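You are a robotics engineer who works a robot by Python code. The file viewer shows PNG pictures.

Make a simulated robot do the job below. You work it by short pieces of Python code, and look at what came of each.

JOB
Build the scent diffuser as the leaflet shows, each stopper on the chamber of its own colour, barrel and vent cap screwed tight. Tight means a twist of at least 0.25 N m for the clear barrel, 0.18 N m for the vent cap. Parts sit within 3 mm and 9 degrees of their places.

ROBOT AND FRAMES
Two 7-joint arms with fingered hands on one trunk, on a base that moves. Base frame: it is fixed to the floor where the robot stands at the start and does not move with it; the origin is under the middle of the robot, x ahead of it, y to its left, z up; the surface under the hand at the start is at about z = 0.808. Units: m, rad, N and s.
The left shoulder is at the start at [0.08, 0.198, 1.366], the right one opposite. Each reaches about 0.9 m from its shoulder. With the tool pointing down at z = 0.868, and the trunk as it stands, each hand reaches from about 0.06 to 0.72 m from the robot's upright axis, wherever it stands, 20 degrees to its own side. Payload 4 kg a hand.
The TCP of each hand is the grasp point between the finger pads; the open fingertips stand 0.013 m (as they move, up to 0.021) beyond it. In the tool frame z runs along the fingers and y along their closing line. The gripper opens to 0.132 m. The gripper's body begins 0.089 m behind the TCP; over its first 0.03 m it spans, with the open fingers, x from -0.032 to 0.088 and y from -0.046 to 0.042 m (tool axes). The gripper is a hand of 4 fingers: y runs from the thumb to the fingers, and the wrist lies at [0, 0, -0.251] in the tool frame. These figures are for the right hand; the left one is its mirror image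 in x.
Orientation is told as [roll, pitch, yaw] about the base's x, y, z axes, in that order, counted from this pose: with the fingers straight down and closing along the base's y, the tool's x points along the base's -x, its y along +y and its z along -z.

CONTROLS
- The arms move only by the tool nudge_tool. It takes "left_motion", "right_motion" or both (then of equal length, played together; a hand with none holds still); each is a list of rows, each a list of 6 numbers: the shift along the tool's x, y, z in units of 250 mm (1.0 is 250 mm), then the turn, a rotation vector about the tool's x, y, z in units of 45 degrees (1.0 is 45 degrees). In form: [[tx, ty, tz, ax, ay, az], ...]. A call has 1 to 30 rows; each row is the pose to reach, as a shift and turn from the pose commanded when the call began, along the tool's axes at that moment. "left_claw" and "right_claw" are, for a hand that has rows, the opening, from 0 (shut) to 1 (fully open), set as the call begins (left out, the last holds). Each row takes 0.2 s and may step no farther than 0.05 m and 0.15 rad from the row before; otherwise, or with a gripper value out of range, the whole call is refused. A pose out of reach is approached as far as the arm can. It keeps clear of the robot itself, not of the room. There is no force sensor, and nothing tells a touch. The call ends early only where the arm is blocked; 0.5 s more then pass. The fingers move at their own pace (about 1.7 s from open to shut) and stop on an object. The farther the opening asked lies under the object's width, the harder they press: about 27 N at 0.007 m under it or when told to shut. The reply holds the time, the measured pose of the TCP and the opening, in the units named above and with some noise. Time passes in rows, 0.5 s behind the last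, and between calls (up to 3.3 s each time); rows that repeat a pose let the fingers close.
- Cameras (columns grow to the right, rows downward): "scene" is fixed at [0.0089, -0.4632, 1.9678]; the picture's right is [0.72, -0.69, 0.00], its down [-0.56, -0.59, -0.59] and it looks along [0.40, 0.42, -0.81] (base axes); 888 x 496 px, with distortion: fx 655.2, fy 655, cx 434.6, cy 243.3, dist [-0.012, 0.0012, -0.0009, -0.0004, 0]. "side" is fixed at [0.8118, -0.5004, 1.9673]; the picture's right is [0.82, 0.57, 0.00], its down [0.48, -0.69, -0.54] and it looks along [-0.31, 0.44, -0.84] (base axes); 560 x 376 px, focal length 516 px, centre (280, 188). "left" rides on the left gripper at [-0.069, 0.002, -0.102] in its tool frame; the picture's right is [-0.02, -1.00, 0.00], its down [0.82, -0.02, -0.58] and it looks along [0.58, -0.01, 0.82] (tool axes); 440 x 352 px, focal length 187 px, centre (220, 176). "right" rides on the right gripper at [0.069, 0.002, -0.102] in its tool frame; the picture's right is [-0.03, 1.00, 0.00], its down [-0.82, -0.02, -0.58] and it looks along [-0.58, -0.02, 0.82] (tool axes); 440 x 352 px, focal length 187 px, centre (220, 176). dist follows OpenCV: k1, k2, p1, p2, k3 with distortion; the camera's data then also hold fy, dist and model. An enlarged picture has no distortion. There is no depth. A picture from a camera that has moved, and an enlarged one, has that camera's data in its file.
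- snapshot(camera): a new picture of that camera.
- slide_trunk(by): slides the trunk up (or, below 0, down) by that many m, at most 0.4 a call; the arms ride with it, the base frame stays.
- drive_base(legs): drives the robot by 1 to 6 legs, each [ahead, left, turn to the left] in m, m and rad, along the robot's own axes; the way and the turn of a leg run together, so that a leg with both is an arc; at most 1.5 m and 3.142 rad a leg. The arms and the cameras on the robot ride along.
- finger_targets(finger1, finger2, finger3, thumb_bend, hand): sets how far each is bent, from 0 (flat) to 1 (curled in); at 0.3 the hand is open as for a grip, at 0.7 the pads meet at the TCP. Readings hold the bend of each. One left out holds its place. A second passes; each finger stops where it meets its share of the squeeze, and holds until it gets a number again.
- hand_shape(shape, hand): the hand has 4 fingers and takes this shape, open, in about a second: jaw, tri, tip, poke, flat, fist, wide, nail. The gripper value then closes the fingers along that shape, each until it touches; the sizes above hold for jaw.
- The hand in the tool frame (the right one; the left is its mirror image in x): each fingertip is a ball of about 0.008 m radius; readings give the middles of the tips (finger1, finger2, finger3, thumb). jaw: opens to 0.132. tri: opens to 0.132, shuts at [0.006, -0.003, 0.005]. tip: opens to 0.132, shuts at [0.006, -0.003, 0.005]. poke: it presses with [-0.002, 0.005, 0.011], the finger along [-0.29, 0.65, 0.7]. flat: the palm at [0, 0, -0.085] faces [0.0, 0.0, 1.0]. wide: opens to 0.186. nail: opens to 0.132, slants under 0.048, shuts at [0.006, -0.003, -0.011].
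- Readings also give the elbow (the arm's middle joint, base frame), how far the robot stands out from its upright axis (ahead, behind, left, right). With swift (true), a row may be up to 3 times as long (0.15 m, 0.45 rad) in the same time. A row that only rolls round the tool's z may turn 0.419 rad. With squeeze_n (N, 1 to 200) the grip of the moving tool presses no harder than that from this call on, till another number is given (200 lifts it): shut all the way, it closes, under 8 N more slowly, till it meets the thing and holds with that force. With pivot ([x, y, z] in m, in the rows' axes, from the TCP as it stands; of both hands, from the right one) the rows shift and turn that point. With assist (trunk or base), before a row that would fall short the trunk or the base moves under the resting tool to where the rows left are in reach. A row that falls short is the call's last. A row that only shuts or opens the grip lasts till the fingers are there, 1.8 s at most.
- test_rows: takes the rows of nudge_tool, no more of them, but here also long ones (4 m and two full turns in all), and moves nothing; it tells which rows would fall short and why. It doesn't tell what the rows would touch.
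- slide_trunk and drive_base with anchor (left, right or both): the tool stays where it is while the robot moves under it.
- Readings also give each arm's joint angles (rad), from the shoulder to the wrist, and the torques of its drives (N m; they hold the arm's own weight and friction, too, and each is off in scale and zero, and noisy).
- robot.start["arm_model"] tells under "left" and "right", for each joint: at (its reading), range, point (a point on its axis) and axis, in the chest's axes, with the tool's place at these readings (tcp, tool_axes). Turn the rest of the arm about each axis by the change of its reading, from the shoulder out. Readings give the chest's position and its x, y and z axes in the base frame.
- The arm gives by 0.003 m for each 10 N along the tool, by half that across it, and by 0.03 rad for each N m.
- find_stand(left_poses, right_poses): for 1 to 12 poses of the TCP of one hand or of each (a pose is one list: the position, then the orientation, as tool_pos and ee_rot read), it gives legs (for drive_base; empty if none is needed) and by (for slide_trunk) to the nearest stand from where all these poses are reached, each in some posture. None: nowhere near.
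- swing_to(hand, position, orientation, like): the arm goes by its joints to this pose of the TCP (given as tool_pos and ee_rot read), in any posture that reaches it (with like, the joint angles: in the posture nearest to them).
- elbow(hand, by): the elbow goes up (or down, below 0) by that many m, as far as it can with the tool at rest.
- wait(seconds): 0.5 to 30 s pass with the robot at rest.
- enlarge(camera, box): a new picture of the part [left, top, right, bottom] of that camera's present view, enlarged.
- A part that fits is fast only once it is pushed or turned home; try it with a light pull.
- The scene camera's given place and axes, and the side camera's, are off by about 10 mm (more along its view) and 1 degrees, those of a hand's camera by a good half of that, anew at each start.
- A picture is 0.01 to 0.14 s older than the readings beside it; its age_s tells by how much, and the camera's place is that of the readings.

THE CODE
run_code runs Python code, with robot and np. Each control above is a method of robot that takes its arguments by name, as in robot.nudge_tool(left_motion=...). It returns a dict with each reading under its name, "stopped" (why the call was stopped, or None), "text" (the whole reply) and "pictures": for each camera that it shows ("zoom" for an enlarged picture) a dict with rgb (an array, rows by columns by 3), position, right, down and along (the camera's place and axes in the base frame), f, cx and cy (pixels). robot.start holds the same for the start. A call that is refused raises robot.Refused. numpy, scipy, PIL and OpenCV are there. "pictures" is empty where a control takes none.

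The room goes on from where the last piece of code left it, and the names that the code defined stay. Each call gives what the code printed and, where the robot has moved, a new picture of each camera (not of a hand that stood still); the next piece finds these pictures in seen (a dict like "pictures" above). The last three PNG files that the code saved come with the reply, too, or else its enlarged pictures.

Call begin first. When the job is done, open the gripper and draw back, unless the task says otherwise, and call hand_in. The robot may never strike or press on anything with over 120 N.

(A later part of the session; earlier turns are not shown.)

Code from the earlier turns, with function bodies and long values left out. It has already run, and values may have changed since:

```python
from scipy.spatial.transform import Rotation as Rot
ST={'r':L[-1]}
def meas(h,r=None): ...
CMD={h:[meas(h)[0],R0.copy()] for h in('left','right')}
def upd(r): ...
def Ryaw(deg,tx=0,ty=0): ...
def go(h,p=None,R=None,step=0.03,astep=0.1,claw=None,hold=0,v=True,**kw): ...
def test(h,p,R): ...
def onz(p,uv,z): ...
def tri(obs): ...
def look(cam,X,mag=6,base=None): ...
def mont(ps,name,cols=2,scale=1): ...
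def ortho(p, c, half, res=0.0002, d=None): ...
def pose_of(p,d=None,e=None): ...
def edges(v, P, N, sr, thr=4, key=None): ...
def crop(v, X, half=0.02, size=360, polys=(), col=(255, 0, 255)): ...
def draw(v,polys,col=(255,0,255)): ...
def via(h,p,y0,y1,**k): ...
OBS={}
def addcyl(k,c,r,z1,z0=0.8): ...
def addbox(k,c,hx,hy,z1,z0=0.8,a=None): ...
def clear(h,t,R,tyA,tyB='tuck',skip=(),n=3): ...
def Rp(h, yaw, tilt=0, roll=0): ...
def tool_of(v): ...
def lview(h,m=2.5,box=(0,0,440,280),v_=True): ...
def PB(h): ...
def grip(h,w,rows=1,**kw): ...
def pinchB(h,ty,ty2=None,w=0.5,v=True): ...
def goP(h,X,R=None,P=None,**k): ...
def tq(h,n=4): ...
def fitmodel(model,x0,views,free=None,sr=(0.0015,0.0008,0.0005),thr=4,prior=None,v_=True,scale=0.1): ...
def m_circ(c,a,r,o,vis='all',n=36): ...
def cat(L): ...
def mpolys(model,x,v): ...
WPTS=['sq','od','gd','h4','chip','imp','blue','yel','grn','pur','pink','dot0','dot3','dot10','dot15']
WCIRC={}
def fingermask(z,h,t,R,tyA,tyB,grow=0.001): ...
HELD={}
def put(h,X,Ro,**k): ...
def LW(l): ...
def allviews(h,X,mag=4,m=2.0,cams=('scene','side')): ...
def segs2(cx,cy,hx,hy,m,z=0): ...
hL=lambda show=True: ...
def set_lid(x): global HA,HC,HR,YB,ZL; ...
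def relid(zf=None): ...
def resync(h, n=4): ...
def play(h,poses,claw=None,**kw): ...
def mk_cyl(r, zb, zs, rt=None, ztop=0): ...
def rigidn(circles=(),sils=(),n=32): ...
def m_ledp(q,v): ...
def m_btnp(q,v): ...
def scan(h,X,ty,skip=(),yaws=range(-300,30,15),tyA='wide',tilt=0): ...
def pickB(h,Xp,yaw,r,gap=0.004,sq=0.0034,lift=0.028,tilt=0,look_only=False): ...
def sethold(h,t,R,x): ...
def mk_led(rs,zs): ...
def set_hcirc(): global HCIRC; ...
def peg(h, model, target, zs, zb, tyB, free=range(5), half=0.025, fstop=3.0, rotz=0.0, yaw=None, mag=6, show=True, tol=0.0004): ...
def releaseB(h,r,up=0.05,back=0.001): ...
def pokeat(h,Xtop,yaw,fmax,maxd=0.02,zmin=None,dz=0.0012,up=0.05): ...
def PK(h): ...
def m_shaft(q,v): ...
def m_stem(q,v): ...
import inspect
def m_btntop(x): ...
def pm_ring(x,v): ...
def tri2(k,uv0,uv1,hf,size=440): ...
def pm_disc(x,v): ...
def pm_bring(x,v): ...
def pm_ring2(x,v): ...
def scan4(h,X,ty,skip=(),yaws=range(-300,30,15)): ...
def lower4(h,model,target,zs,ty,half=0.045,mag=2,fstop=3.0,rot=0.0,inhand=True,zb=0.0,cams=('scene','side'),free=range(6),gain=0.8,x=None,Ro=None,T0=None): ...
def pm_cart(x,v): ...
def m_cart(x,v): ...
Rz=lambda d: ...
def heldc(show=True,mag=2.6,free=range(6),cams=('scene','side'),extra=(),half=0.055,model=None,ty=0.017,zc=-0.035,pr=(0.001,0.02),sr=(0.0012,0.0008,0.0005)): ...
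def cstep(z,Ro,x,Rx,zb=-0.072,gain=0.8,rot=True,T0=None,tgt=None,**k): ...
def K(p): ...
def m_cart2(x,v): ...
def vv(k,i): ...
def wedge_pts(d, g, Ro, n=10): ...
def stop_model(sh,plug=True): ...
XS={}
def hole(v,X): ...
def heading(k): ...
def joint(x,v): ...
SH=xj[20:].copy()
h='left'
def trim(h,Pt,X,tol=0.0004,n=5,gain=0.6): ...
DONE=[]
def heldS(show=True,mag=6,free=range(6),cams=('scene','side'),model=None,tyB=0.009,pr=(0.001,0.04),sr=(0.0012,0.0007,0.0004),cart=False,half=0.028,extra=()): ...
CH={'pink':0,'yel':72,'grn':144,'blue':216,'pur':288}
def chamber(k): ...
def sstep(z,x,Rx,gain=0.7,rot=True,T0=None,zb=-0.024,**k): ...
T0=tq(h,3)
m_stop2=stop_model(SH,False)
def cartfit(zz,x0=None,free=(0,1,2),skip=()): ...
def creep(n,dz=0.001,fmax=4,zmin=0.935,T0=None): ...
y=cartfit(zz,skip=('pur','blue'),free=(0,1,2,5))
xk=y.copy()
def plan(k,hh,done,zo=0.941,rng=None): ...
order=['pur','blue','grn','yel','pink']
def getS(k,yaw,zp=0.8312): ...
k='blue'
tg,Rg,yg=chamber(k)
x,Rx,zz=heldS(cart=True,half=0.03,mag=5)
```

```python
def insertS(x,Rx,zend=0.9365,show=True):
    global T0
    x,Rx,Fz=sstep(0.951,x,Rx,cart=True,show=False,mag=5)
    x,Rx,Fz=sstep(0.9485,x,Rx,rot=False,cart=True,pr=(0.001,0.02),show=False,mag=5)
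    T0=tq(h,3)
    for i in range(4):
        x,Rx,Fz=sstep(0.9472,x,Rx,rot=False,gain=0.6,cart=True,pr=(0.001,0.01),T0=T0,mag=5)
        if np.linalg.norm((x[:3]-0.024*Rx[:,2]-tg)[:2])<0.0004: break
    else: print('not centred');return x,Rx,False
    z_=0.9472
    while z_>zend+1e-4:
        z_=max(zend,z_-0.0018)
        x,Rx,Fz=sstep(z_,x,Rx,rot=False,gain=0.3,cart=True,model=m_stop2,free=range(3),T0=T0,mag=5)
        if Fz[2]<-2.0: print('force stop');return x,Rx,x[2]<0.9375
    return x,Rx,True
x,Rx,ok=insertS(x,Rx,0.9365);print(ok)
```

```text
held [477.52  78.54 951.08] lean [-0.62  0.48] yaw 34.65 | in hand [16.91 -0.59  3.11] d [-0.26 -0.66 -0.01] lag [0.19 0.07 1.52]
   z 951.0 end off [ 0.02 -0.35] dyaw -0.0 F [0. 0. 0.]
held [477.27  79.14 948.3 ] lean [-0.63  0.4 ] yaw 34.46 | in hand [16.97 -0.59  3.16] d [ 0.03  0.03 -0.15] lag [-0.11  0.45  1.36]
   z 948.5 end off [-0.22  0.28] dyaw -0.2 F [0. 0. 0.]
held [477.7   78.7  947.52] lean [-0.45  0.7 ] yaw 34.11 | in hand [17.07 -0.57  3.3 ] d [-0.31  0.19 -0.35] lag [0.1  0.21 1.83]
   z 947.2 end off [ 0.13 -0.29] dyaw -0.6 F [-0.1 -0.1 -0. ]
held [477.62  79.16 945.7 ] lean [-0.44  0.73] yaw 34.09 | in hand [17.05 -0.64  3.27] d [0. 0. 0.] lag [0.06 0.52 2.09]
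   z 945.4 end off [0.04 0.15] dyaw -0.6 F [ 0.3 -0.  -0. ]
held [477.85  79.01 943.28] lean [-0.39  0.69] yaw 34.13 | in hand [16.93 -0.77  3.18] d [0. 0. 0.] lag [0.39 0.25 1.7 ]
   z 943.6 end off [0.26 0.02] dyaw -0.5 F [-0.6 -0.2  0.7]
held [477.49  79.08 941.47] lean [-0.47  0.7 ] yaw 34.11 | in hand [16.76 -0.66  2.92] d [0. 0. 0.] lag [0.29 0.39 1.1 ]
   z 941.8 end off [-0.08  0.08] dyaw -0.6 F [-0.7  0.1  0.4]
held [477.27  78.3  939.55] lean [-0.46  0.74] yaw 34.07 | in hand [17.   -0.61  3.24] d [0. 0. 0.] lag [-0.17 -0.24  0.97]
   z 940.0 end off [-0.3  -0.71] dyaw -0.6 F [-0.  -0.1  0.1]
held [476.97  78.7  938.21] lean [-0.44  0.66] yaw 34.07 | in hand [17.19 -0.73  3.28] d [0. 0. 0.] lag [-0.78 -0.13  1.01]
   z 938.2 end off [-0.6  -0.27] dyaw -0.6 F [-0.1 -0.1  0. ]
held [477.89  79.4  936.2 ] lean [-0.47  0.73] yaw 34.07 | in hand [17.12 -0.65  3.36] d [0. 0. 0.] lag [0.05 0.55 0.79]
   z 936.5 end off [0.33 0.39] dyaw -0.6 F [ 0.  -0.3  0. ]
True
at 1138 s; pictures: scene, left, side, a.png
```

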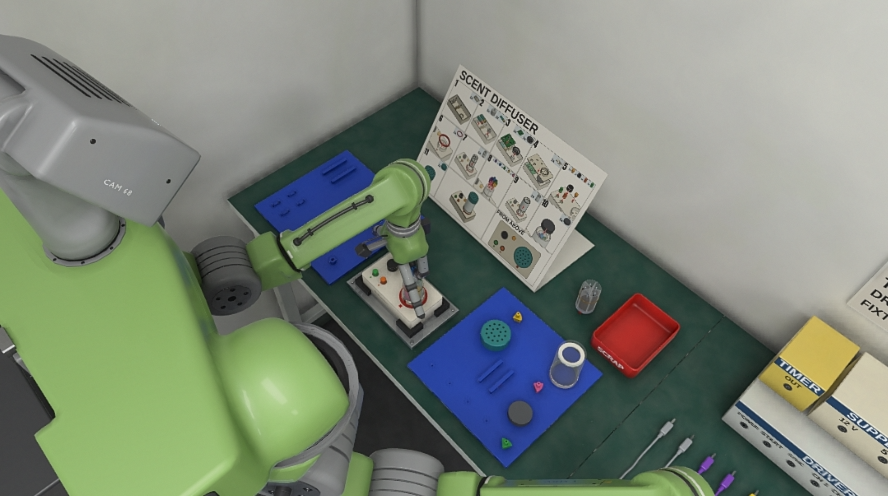

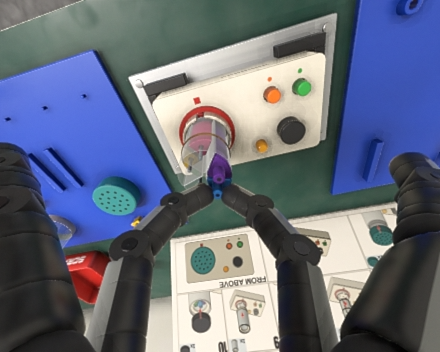

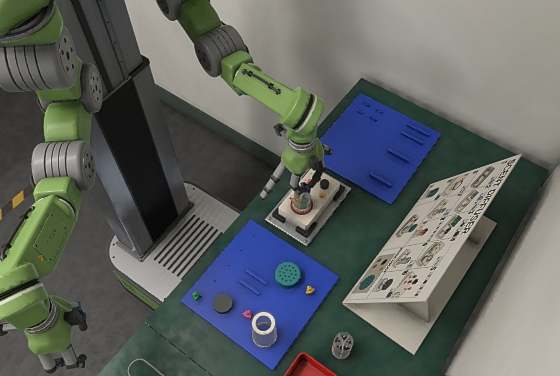

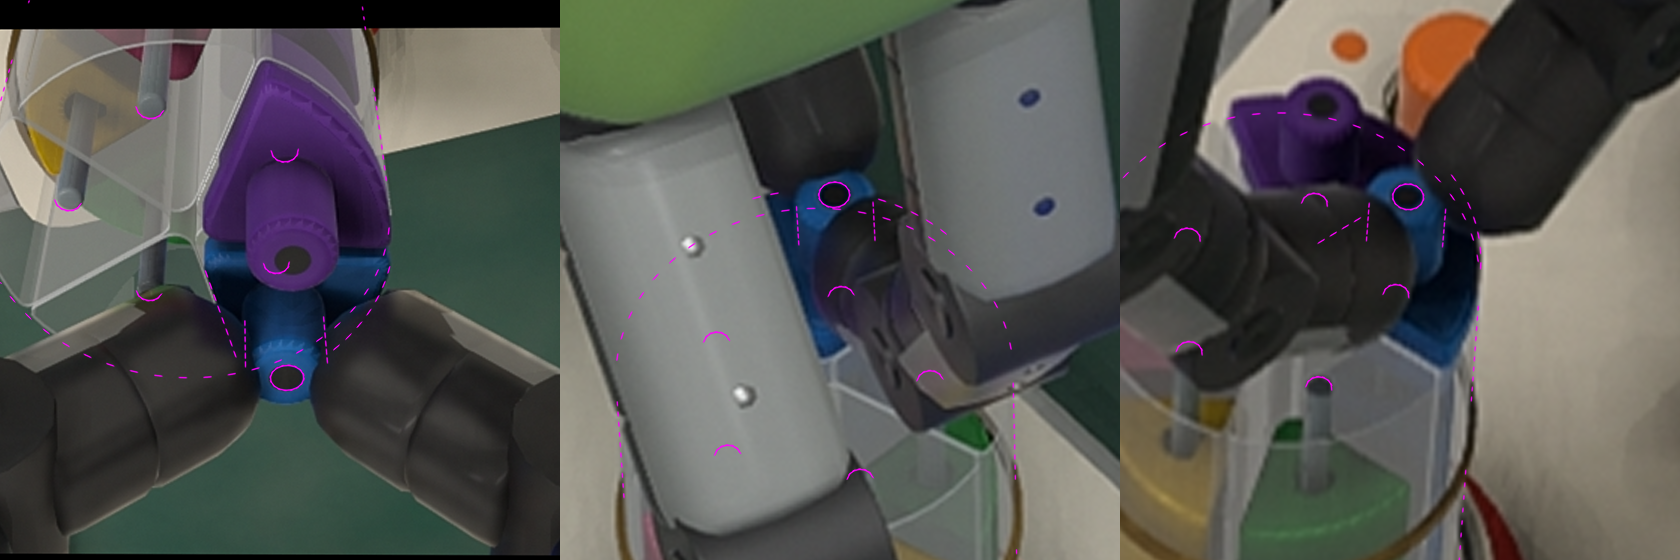

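```python
def letgoS(k,back=0.0):
    global xk
    go(h,CMD[h][0]+[0,0,back],step=0.001,hold=1,v=False) if back else None
    pinchB(h,0.0132,v=False,w=0.8)
    go(h,CMD[h][0]+[0,0,0.012],step=0.002,v=False);go(h,CMD[h][0]+[0,0,0.04],step=0.01,hold=1,v=False)
    DONE.append(k)
    v,(t,R),zz=allviews(h,xk[:3]+[0,0,0.008],5)
    for z in zz: fingermask(z,h,t,R,'wide',0.014)
    def mall(x,v):
        o,_=pose_of(v);R=Rot.from_rotvec(x[3:6]).as_matrix();L=[]
        for q,a in CH.items():
            c=x[:3]+R@np.array([0.0115*np.cos(np.radians(a)),0.0115*np.sin(np.radians(a)),0.0138 if q in DONE else -0.0033])
            L+=m_circ(c,R[:,2],0.0015 if q in DONE else 0.00125,o,'all',14)
        return cat(L)
    y=fitmodel(mall,xk,zz,free=(0,1,2,5),sr=(0.0008,0.0005,0.0004),thr=2,prior=[0.001]*3+[0.02]*3);print('cartridge moved',np.round((y-xk)*1e3,2));xk=y
    mh=rigidn([((0,0,0),0.0015,'all')],[],16)
    for q in DONE:
        c=chamber(q)[0]+[0,0,0.0138];s=fitmodel(mh,np.r_[c,0,0,0],zz,free=range(3),sr=(0.001,0.0005),thr=2,v_=False);print(q,np.round((s[:3]-c)*1e3,2))
    mont([draw(crop(z,xk[:3]+[0,0,0.005],0.028,600),mpolys(mall,y,z)) for z in zz],'b.png',3)
letgoS(k)
k='grn'
go(h,[0.40,-0.05,0.99],Ryaw(-230),v=False);print(test(h,np.r_[XS[k][:2],0.84],Ryaw(-230)))
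go(h,[0.385,-0.24,0.96],v=False)
x,Rx,zz=getS(k,-230);WCIRC.pop(k)
```

```text
fit [ 468.46   72.3   922.15  -15.5    -1.51 3113.98] n [64, 7, 65] inl 0.63
cartridge moved [ 0.15  0.15  0.07  0.    0.   -4.41]
pur [-0.15  0.22  0.39]
blue [0.18 0.14 0.2 ]
every row is in reach
left fingertips at the last pose, as now bent (base frame): [[0.301, -0.308, 0.856], [0.393, -0.278, 0.838], [0.416, -0.259, 0.838], [0.456, -0.177, 0.853]]
 trim [ 1.16  0.09 -3.37]
 trim [ 0.39 -0.3  -0.33]
 trim [ 0.4   0.16 -1.39]
 trim [-0.4  -0.13 -0.22]
 trim [-0.07 -0.49  0.27]
 trim [-0.23 -0.1   0.16]
tips [[-18.5, 103.5, -13.0], [17.5, 9.7, 6.2], [17.6, -10.1, 5.5], [-18.7, -98.9, -11.1]] [0.0, 0.69, 0.68, 0.23]
held [ 393.59 -255.6   853.98] lean [1.02 0.01] yaw 9.67 | in hand [17.43 -0.39  2.79] d [-0.05  0.98  0.69] lag [-0.57 -0.32  3.07]
at 1158 s; pictures: scene, left, side, b.png, a.png
```

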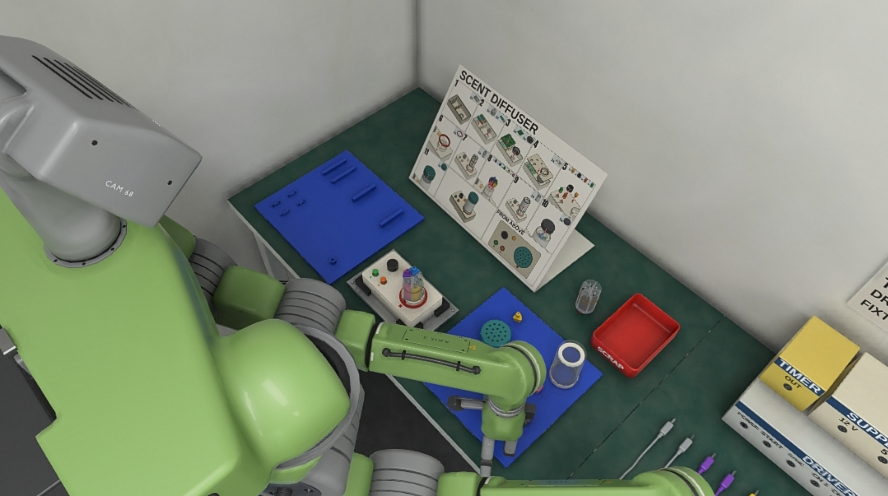

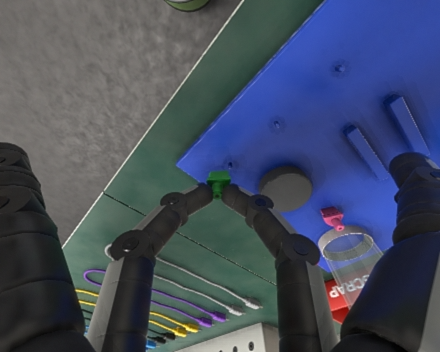

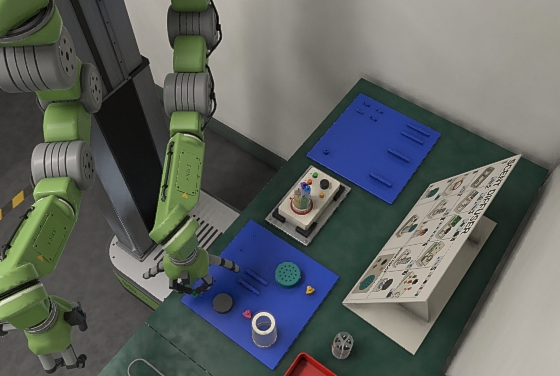

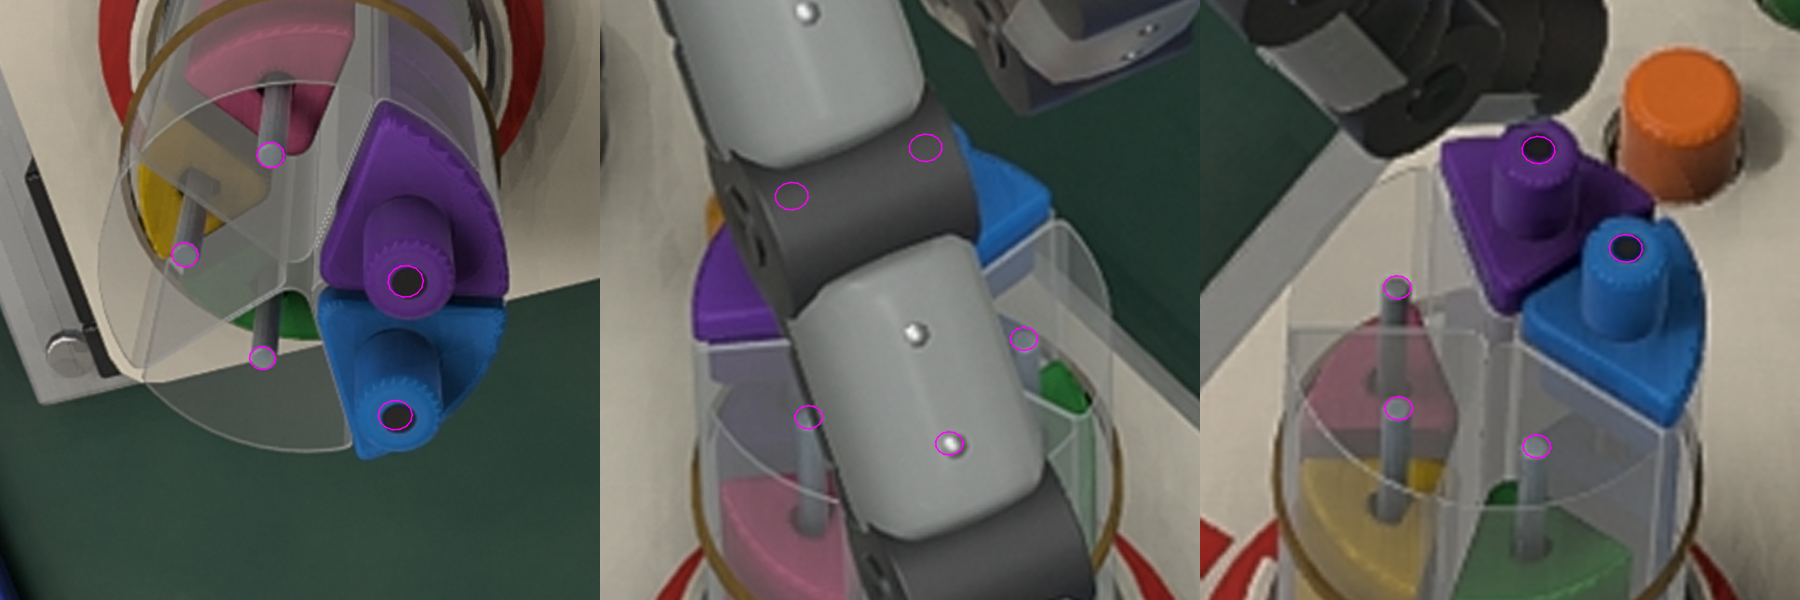

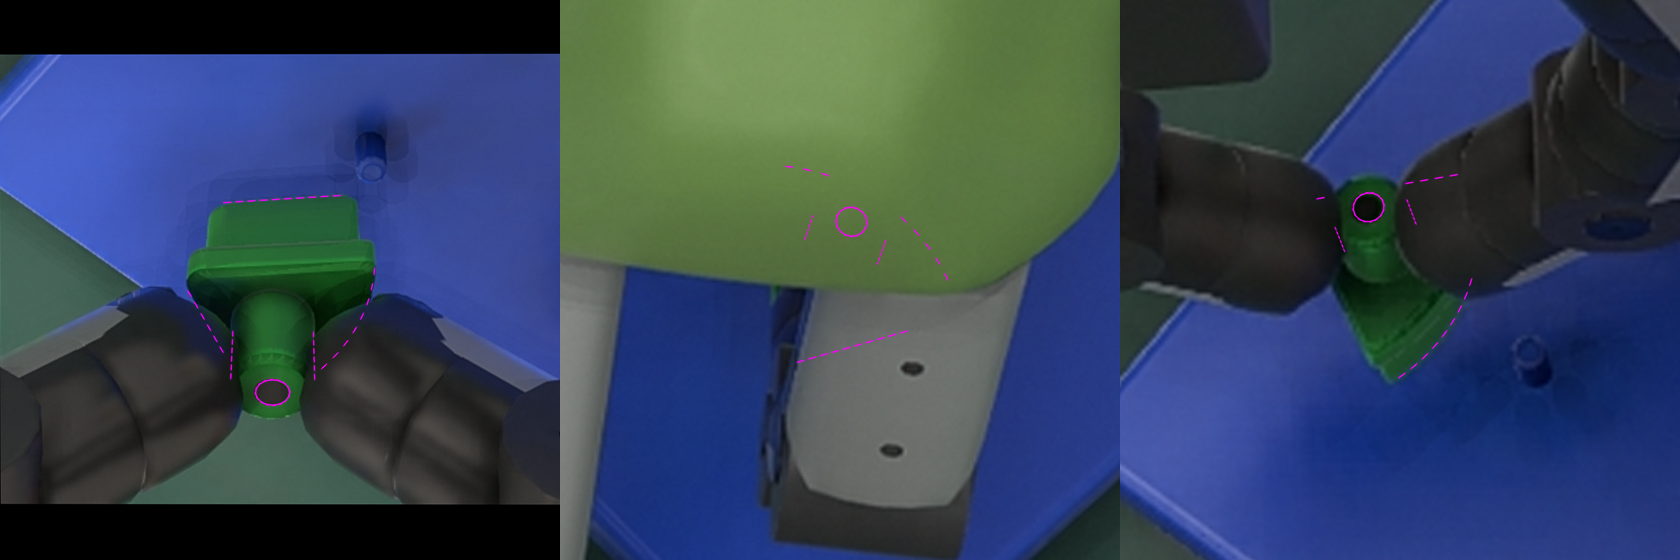

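```python
tg,Rg,yg=chamber(k);print(tg,yg)
go(h,CMD[h][0]+[0,0,0.128],step=0.015,v=False)
put(h,np.r_[tg[:2],0.982],Rg,step=0.02)
put(h,np.r_[tg[:2],0.958],Rg,step=0.005,hold=2,v=False)
x,Rx,zz=heldS(cart=True,half=0.03,mag=5)
if np.abs(Rx[:2,2]).max()<0.05 and np.linalg.norm((x[:2]-tg[:2]))<0.003:
    x,Rx,ok=insertS(x,Rx,0.937);print(ok)
```

```text
[0.4776 0.0653 0.9221] 322.4200494362649
left p [0.4802 0.0834 0.9847] err mm [0.8 0.7 0.1] rot err mrad [1. 4. 0.] w 0.1876 q [-0.27 -0.3   1.42  0.86  1.08 -2.6  -1.93]
held [477.9   66.24 958.59] lean [0.15 0.02] yaw 319.93 | in hand [17.41 -0.24  2.86] d [-0.17  0.01 -2.48] lag [0.47 0.9  0.69]
held [477.32  65.12 951.05] lean [-0.73  0.2 ] yaw 323.98 | in hand [17.46 -0.11  2.9 ] d [ 0.02 -0.61  2.  ] lag [0.39 0.49 0.72]
   z 951.0 end off [ 0.05 -0.25] dyaw 1.6 F [0. 0. 0.]
held [477.14  65.46 948.33] lean [-0.78 -0.21] yaw 323.36 | in hand [17.58 -0.14  3.05] d [ 0.39  0.02 -0.6 ] lag [0.24 0.77 0.71]
   z 948.5 end off [-0.1   0.26] dyaw 0.9 F [0. 0. 0.]
held [477.69  65.19 948.12] lean [-0.89  0.03] yaw 323.71 | in hand [17.49 -0.17  2.92] d [-0.25 -0.16  0.37] lag [0.69 0.57 1.5 ]
   z 947.2 end off [ 0.49 -0.11] dyaw 1.3 F [ 0.3 -0.1 -0.4]
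held [476.85  65.09 946.64] lean [-0.66  0.5 ] yaw 323.7 | in hand [17.5  -0.33  3.  ] d [-0.45  0.28 -0.04] lag [-0.02  0.43  1.02]
   z 947.2 end off [-0.44 -0.41] dyaw 1.3 F [-0.2 -0.  -0.4]
held [477.67  65.08 947.39] lean [-0.71  0.29] yaw 324.57 | in hand [17.67 -0.1   3.2 ] d [ 0.17 -0.05  0.88] lag [0.78 0.33 1.42]
   z 947.2 end off [ 0.4  -0.33] dyaw 2.1 F [-0.2  0.2  0. ]
held [477.74  65.2  947.28] lean [-0.62  0.27] yaw 325.09 | in hand [17.62 -0.12  3.09] d [-0.02  0.1   0.5 ] lag [1.05 0.2  1.4 ]
   z 947.2 end off [ 0.42 -0.2 ] dyaw 2.7 F [-0.2  0.1 -0.1]
not centred
False
at 1172 s; pictures: scene, left, side, a.png
```

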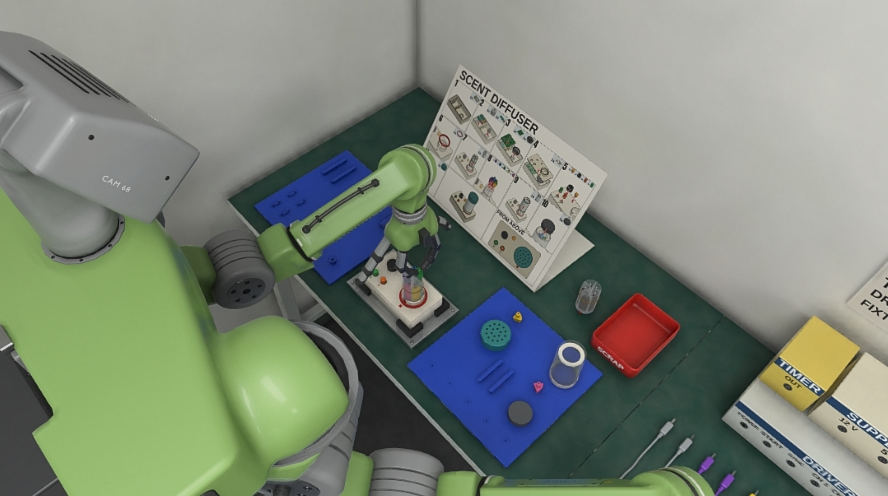

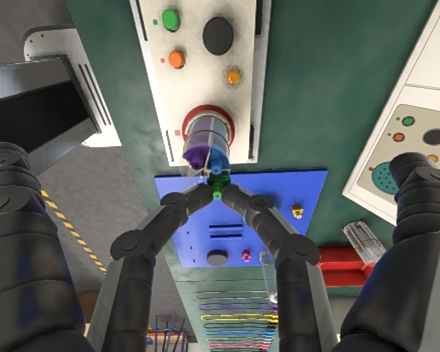

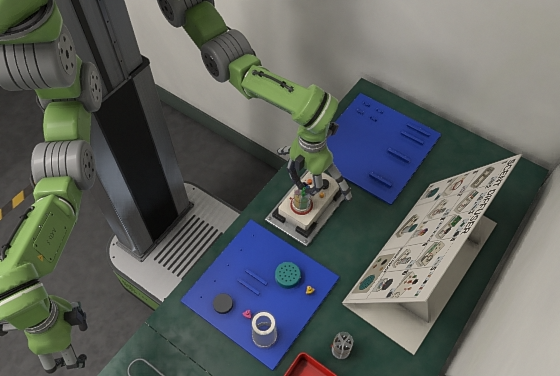

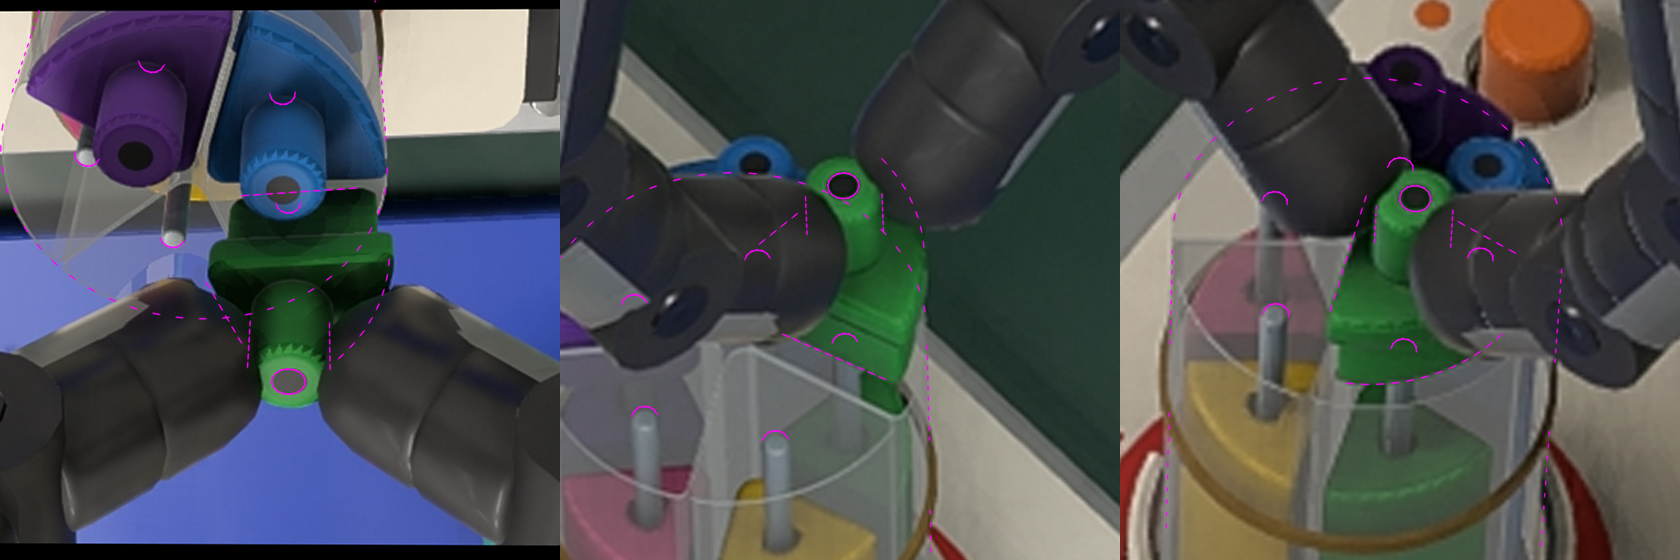

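```python
x,Rx,zz=heldS(show=False,free=range(3),mag=5)
def lineang(v,P,N):
    uv,ok=edges(v,P,N,0.0006,3);Q=np.array([onz(v,u,P[0,2]) for u in uv[ok]]);d=np.linalg.svd(Q[:,:2]-Q[:,:2].mean(0))[2][0]
    return np.degrees(np.arctan2(d[1],d[0]))%180,ok.sum()
a_=np.radians(324.5-36);u_=np.array([np.cos(a_),np.sin(a_),0]);n_=np.array([np.sin(a_),-np.cos(a_),0])
ap=x[:3]-0.0115*np.array([np.cos(np.radians(324.5)),np.sin(np.radians(324.5)),0])+[0,0,SH[6]]
P=np.array([ap+s*u_-SH[4]*n_ for s in np.linspace(0.007,0.016,20)])
e=zz[1]['position']-P[0];print('plug heading',lineang(zz[1],P,np.tile(n_,(20,1)))[0]+180+36)
mont([ortho(zz[1],np.r_[tg[:2],x[2]+SH[6]],0.015,0.00005),ortho(zz[1],np.r_[tg[:2],xk[2]],0.015,0.00005),ortho(zz[0],np.r_[tg[:2],x[2]-0.0105],0.015,0.00005)],'a.png',3)
```

```text
held [477.72  65.2  947.34] lean [-0.61  0.28] yaw 325.06 | in hand [17.61 -0.15  3.05] d [0. 0. 0.] lag [1.02 0.19 1.41]
plug heading 323.6404853222172
at 1172 s; pictures: a.png
```

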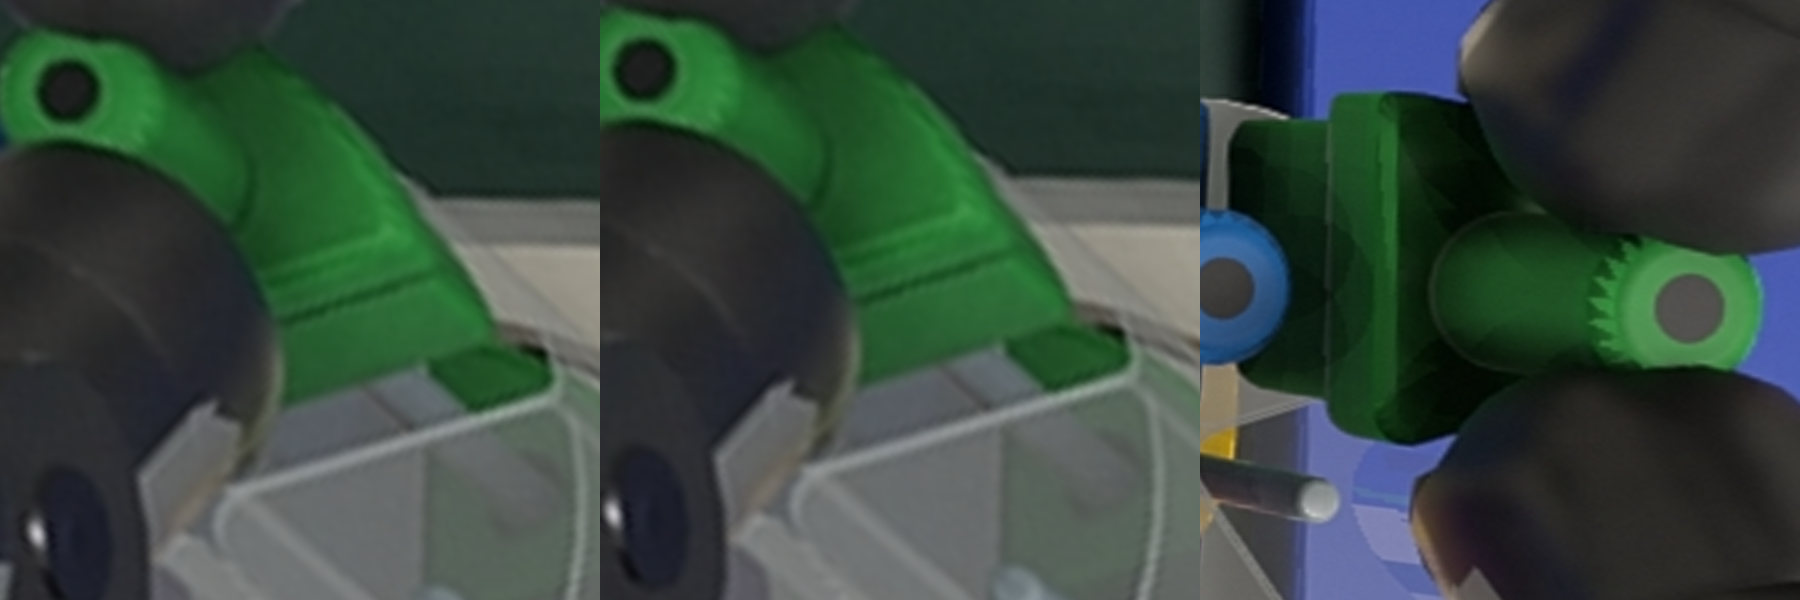

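```python
Pt,Rt=HELD[h];Rn=Rot.from_rotvec(np.r_[0,0,0]).as_matrix()
HELD[h]=(Pt,CMD[h][1].T@Rot.from_euler('y',-0.4,degrees=True).as_matrix()@Rz(323.6))
Xn=CMD[h][0]+CMD[h][1]@Pt+[-0.0002,0.0001,0];Rn=Rz(-1.0)@CMD[h][1]
go(h,Xn-Rn@Pt,Rn,hold=1,v=False)
x,Rx,zz=heldS(show=False,free=range(3),mag=5,model=m_stop2)
def downS(x,Rx,zend):
    z_=x[2]
    while z_>zend+1e-4:
        z_=max(zend,z_-0.0018)
        x,Rx,Fz=sstep(z_,x,Rx,rot=False,gain=0.3,cart=True,model=m_stop2,free=range(3),T0=T0,mag=5)
        if Fz[2]<-2.0: print('force stop');break
    return x,Rx
x,Rx=downS(x,Rx,0.937)
```

```text
held [477.3   65.47 947.76] lean [-0.29 -0.04] yaw 322.67 | in hand [17.66 -0.09  3.17] d [0. 0. 0.] lag [0.7  0.42 1.98]
held [477.59  65.67 946.29] lean [-0.35 -0.05] yaw 322.63 | in hand [17.51 -0.29  2.99] d [0. 0. 0.] lag [0.75 0.53 2.12]
   z 946.0 end off [0.17 0.4 ] dyaw 0.2 F [-0.4 -0.  -0.2]
held [477.    65.15 944.11] lean [-0.32 -0.08] yaw 322.61 | in hand [17.5  -0.43  2.94] d [0. 0. 0.] lag [0.07 0.14 2.03]
   z 944.2 end off [-0.43 -0.11] dyaw 0.2 F [-0.3 -0.   0. ]
held [477.22  64.83 942.18] lean [-0.21 -0.03] yaw 322.64 | in hand [17.57 -0.23  3.02] d [0. 0. 0.] lag [ 0.37 -0.16  1.91]
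   z 942.4 end off [-0.26 -0.45] dyaw 0.2 F [-0.7  0.1  0.2]
held [476.76  65.45 940.49] lean [-0.28 -0.  ] yaw 322.64 | in hand [17.55 -0.4   2.99] d [0. 0. 0.] lag [-0.35  0.33  1.8 ]
   z 940.6 end off [-0.69  0.16] dyaw 0.2 F [-0.5  0.1  0.1]
held [476.96  65.34 939.  ] lean [-0.3  -0.04] yaw 322.68 | in hand [17.58 -0.18  3.05] d [0. 0. 0.] lag [-0.15  0.27  2.12]
   z 938.8 end off [-0.48  0.07] dyaw 0.3 F [ 0.  -0.1 -0.2]
held [477.87  65.05 937.03] lean [-0.37  0.03] yaw 322.69 | in hand [17.7  -0.37  3.2 ] d [0. 0. 0.] lag [0.43 0.15 2.27]
   z 937.0 end off [ 0.45 -0.26] dyaw 0.3 F [ 0.3  0.  -0.5]
at 1179 s; pictures: scene, left, side, a.png
```

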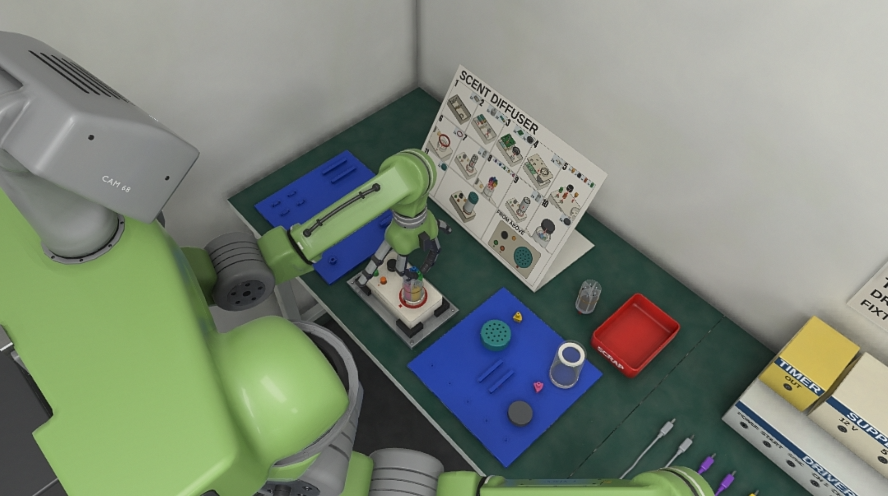

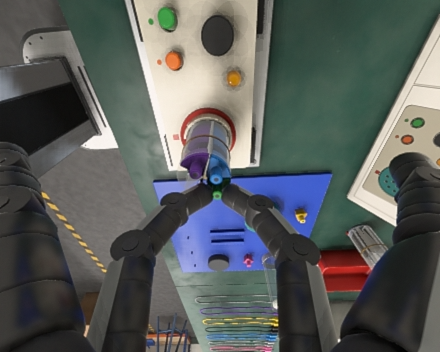

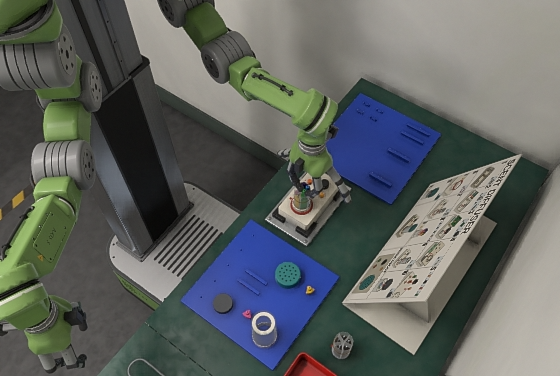

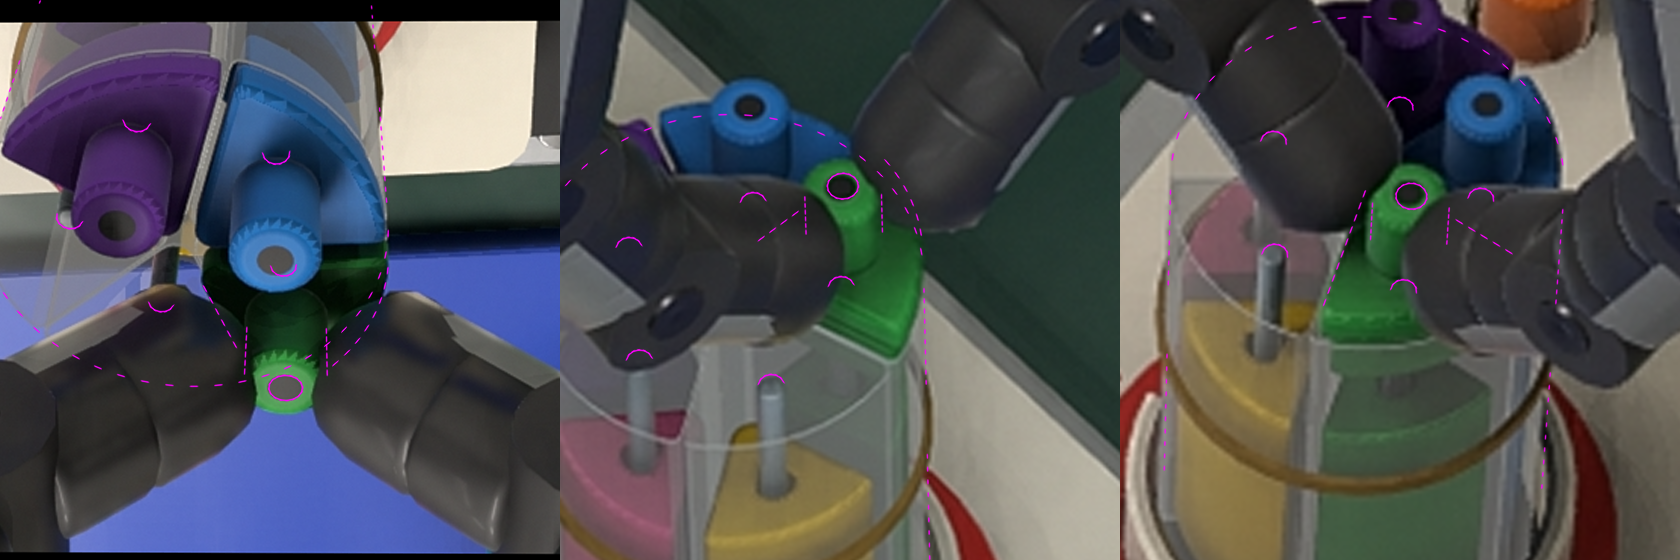

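```python
letgoS(k)
go(h,[0.46,0.02,1.0],Ryaw(-200),v=False)
for kk,yw in [('yel',-120),('yel',-60),('pink',-172.5)]:
    R=Rp(h,yw);print(kk,yw,test(h,np.r_[XS[kk][:2],0.8312]-R@PB(h),R)[:200]);print(test(h,np.r_[XS[kk][:2],0.96]-R@PB(h),R)[:200])
print(ST['r']['left_joints'] if 'left_joints' in ST['r'] else list(ST['r']))
```

```text
fit [ 468.47   72.17  922.47  -15.5    -1.51 3114.36] n [66, 56, 66] inl 0.57
cartridge moved [ 0.01 -0.13  0.32  0.    0.    0.37]
pur [-0.27  0.15  0.03]
blue [-0.04  0.07  0.07]
grn [ 0.1  -0.15  0.09]
yel -120 every row is in reach
left fingertips at the last pose, as now bent (base frame): [[0.674, -0.176, 0.852], [0.615, -0.1, 0.832], [0.589, -0.085, 0.832], [0.498, -0.075, 0.849]]
every row is in reach
left fingertips at the last pose, as now bent (base frame): [[0.674, -0.176, 0.98], [0.615, -0.1, 0.961], [0.589, -0.085, 0.961], [0.498, -0.075, 0.978]]
yel -60 left hand would fall short: row 1 (row 1: the arm is stretched; short by 0.015 m and 0.14 rad; the last pose is in reach with the trunk moved by -0.05 m; with assist the robot looks for a place from w
every row is in reach
left fingertips at the last pose, as now bent (base frame): [[0.71, -0.072, 0.98], [0.615, -0.085, 0.961], [0.589, -0.1, 0.961], [0.535, -0.174, 0.979]]
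pink -172.5 every row is in reach
left fingertips at the last pose, as now bent (base frame): [[0.495, -0.329, 0.852], [0.52, -0.236, 0.833], [0.516, -0.207, 0.833], [0.469, -0.128, 0.85]]
every row is in reach
left fingertips at the last pose, as now bent (base frame): [[0.495, -0.329, 0.981], [0.52, -0.236, 0.962], [0.516, -0.206, 0.962], [0.469, -0.127, 0.978]]
['stopped', 'text', 'clock', 'left_tool_pos', 'left_ee_rot', 'left_grip_width', 'left_shape', 'left_bend', 'left_fingertips', 'left_joint angles', 'left_joint torques', 'left_elbow', 'right_tool_pos', 'right_ee_rot', 'right_grip_width', 'right_shape', 'right_bend', 'right_fingertips', 'right_joint angles', 'right_joint torques', 'right_elbow', "left joints allow a turn about the tool's z of", 'trunk travel left (down, up)', 'robot x, y, heading', 'stands out', 'chest position', 'chest axes', 'pictures']
at 1187 s; pictures: scene, left, side, b.png
```

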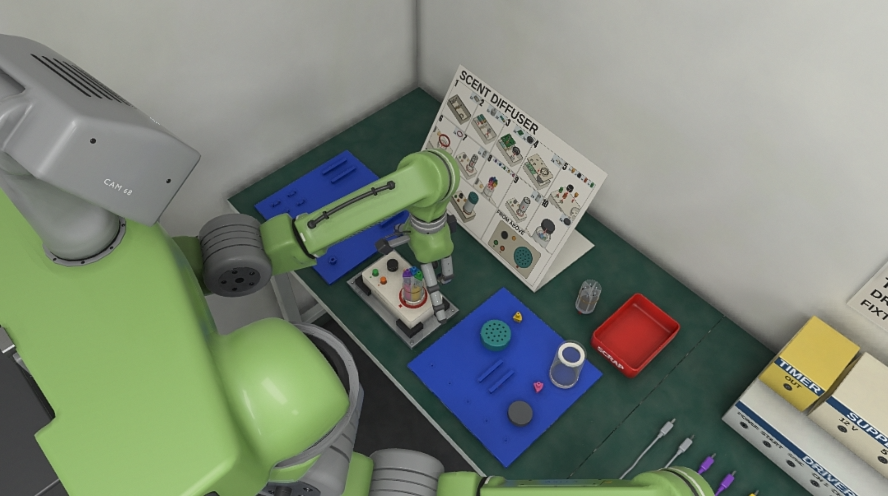

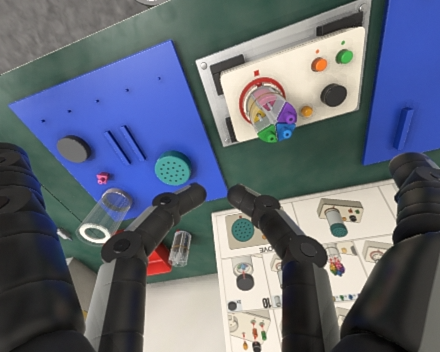

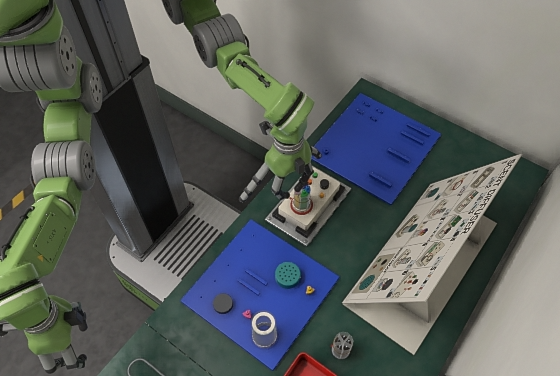

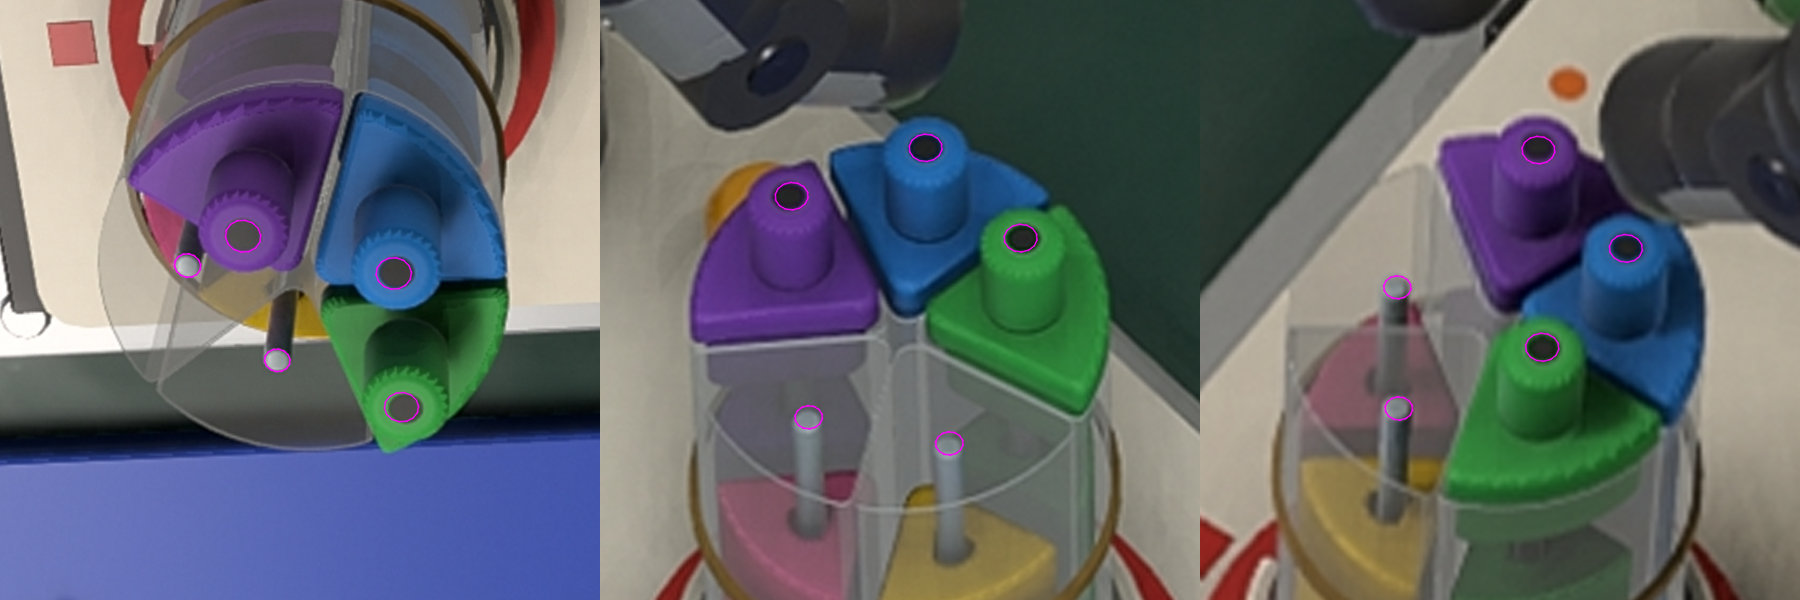

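```python
zd=[look(c,np.array([0.71,-0.17,0.84]),6) for c in('scene','side')]
Xd=np.array([0.71,-0.17,0.84]);mont([crop(z,Xd,0.07,600) for z in zd],'a.png',2)
print(ST['r']['trunk travel left (down, up)'],ST['r']['chest position'])
print([(j['range']) for j in robot.start['arm_model']['left']['joints']] if 'joints' in robot.start['arm_model']['left'] else robot.start['arm_model']['left'])
```

```text
[-0.753, 0.087] [0.002, -0.0024, 1.3447]
{'at': [0.56531, -0.57526, 1.64881, 0.92136, 1.10113, -2.64574, 2.10661], 'range': [[-1.8675, 1.8675], [-1.15192, 2.16421], [-0.45379, 1.65806], [0.03491, 2.56563], [-2.86234, 2.86234], [-2.86234, 2.86234], [-3.00197, 3.00197]], 'point': [[0.078, 0.1963, 0.1005], [0.0781, 0.1964, 0.0004], [0.0011, 0.1476, -0.1407], [0.1404, 0.2359, -0.1888], [0.228, 0.2915, -0.1813], [0.3876, 0.3927, -0.0956], [0.3878, 0.3929, -0.1656]], 'axis': [[-0.0014, -0.0008, 1.0], [0.5357, -0.8444, 0.0], [0.5357, -0.8444, 0.0], [0.5357, -0.8444, 0.0], [-0.769, -0.4879, -0.413], [-0.444, -0.7458, 0.4966], [-0.0029, -0.003, 1.0]], 'slides': [False, False, False, False, False, False, False], 'tcp': [0.3883, 0.3935, -0.3469], 'tool_axes': [[-1.0, 0.0007, -0.0029], [0.0007, 1.0, 0.003], [0.0029, 0.003, -1.0]]}
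at 1187 s; pictures: a.png
```

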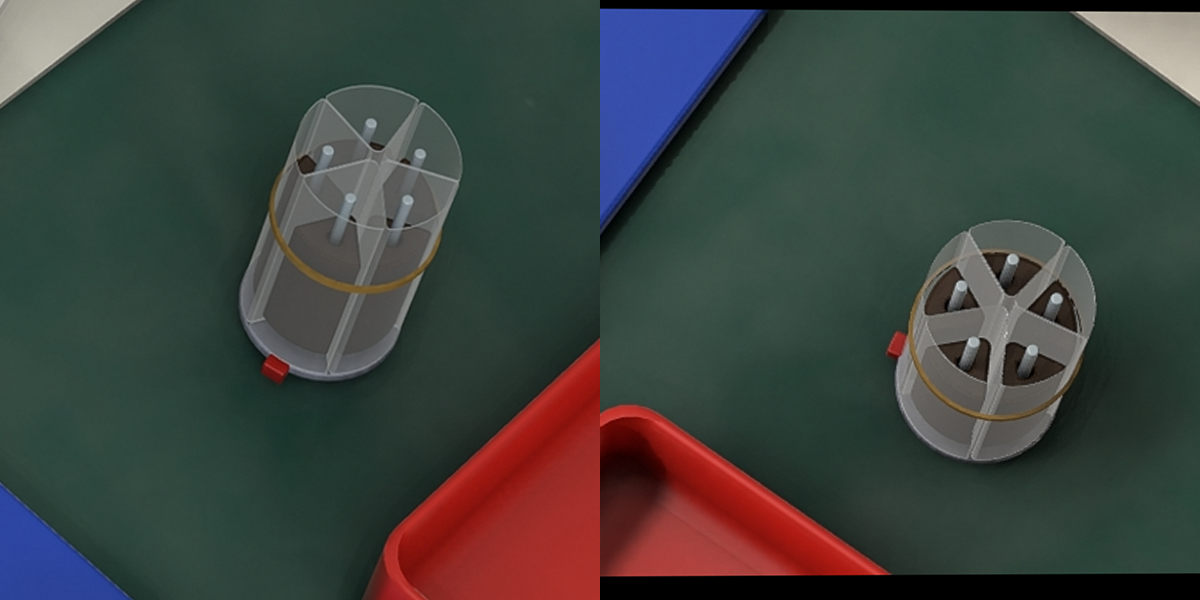

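```python
a_,b_=[crop(z,Xd,0.07,600) for z in zd]
XD,e=tri([(a_,(380,157)),(b_,(411,303))]);print(XD,e)
addcyl('spent',XD[:2],0.024,0.875)
Bc,e=tri([(a_,(395,535)),(b_,(30,408))]);print('bin corner',Bc,e)
addbox('bin',[Bc[0]+0.06,Bc[1]-0.065],0.065,0.07,Bc[2]+0.002,a=0.)
addbox('leaf',[0.675+0.06,0.135],0.06,0.22,1.05,a=0.)
for d in DONE: addcyl('kn'+d,chamber(d)[0][:2],0.0038,0.9362)
k='yel';tg,Rg,yg=chamber(k);dy=(yg-np.degrees(XS[k][5])+180)%360-180
for tyA in (0.04,0.05,0.07):
    out=[]
    for yw in list(range(-130,-30,10))+[-240,-230,-220]:
        R=Rp(h,yw);c1=clear(h,np.r_[XS[k][:2],0.8312]-R@PB(h),R,tyA,0.016,skip=[k,k+'b'],n=1)[0]
        R=Rp(h,yw+dy);t=np.r_[tg[:2],0.939]-R@PB(h);c2=min(clear(h,t,R,tyA,ty,skip=('cartin',),n=1)[0] for ty in(0.010,0.013))
        out.append('%d>%d:%.0f%s/%.1f'%(yw,yw+dy,c1[0],c1[1][:4],c2[0]))
    print(tyA,' '.join(out))
```

```text
[ 0.7339 -0.1659  0.8722] [0.2206 0.2206]
bin corner [ 0.6739 -0.2282  0.8467] [0.9276 0.9276]
0.04 -130>-209:-10cap/-2.3 -120>-199:-10cap/-1.2 -110>-189:-9cap/-2.3 -100>-179:-4cap/-2.6 -90>-169:3cap/-2.0 -80>-159:4cap/-0.6 -70>-149:5cap/1.4 -60>-139:4leaf/1.7 -50>-129:-2leaf/0.2 -40>-119:0leaf/-1.4 -240>-319:-10cap/1.7 -230>-309:-10cap/0.2 -220>-299:-10cap/-1.4
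0.05 -130>-209:-10cap/-2.3 -120>-199:-10cap/-1.2 -110>-189:-10cap/-2.3 -100>-179:-9cap/-2.6 -90>-169:1cap/-2.0 -80>-159:4cap/-0.6 -70>-149:5cap/1.4 -60>-139:3leaf/1.7 -50>-129:-3leaf/0.2 -40>-119:-1leaf/-1.4 -240>-319:-10cap/1.7 -230>-309:-10cap/0.2 -220>-299:-10cap/-1.4
0.07 -130>-209:-10cap/-2.3 -120>-199:-10cap/-1.2 -110>-189:-10cap/-2.3 -100>-179:-9cap/-2.6 -90>-169:-1cap/-2.0 -80>-159:4cap/-0.6 -70>-149:5cap/1.4 -60>-139:-4leaf/1.7 -50>-129:-14leaf/0.2 -40>-119:-9leaf/-1.4 -240>-319:-10cap/1.7 -230>-309:-10cap/0.2 -220>-299:-6cap/-1.4
at 1187 s; pictures: none, as the robot has not moved
```

```python
def trunk(by,anchor=None):
    kw={'anchor':anchor} if anchor else {}
    r=upd(robot.slide_trunk(by=by,**kw));print(r['text'].split('clock:')[0][:300],r['chest position'])
    for q in('left','right'):
        if anchor not in(q,'both'): CMD[q][0]=CMD[q][0]+[0,0,by]
        print(q,np.round((meas(q)[0]-CMD[q][0])*1e3,1))
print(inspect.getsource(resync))
grip(h,0.064,rows=5)
via(h,[0.56,-0.08,0.98],-200,-66)
trunk(-0.08)
resync(h)
```

```text
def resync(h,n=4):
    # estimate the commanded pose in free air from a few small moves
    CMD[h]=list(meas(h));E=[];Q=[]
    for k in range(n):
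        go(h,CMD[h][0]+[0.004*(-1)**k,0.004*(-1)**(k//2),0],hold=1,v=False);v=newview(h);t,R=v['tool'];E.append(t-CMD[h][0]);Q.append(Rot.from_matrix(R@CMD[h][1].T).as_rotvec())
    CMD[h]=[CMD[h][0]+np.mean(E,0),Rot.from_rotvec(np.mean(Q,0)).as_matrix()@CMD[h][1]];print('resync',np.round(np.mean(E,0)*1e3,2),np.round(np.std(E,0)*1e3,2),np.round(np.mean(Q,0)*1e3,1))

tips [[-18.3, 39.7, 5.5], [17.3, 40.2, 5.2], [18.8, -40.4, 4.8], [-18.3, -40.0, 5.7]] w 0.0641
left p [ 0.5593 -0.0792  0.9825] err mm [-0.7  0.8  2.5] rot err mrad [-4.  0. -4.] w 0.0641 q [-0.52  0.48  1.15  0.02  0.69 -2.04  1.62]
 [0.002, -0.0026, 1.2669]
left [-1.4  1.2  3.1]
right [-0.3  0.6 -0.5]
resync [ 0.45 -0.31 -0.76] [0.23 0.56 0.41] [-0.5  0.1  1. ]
at 1200 s; pictures: scene, right, left, side
```

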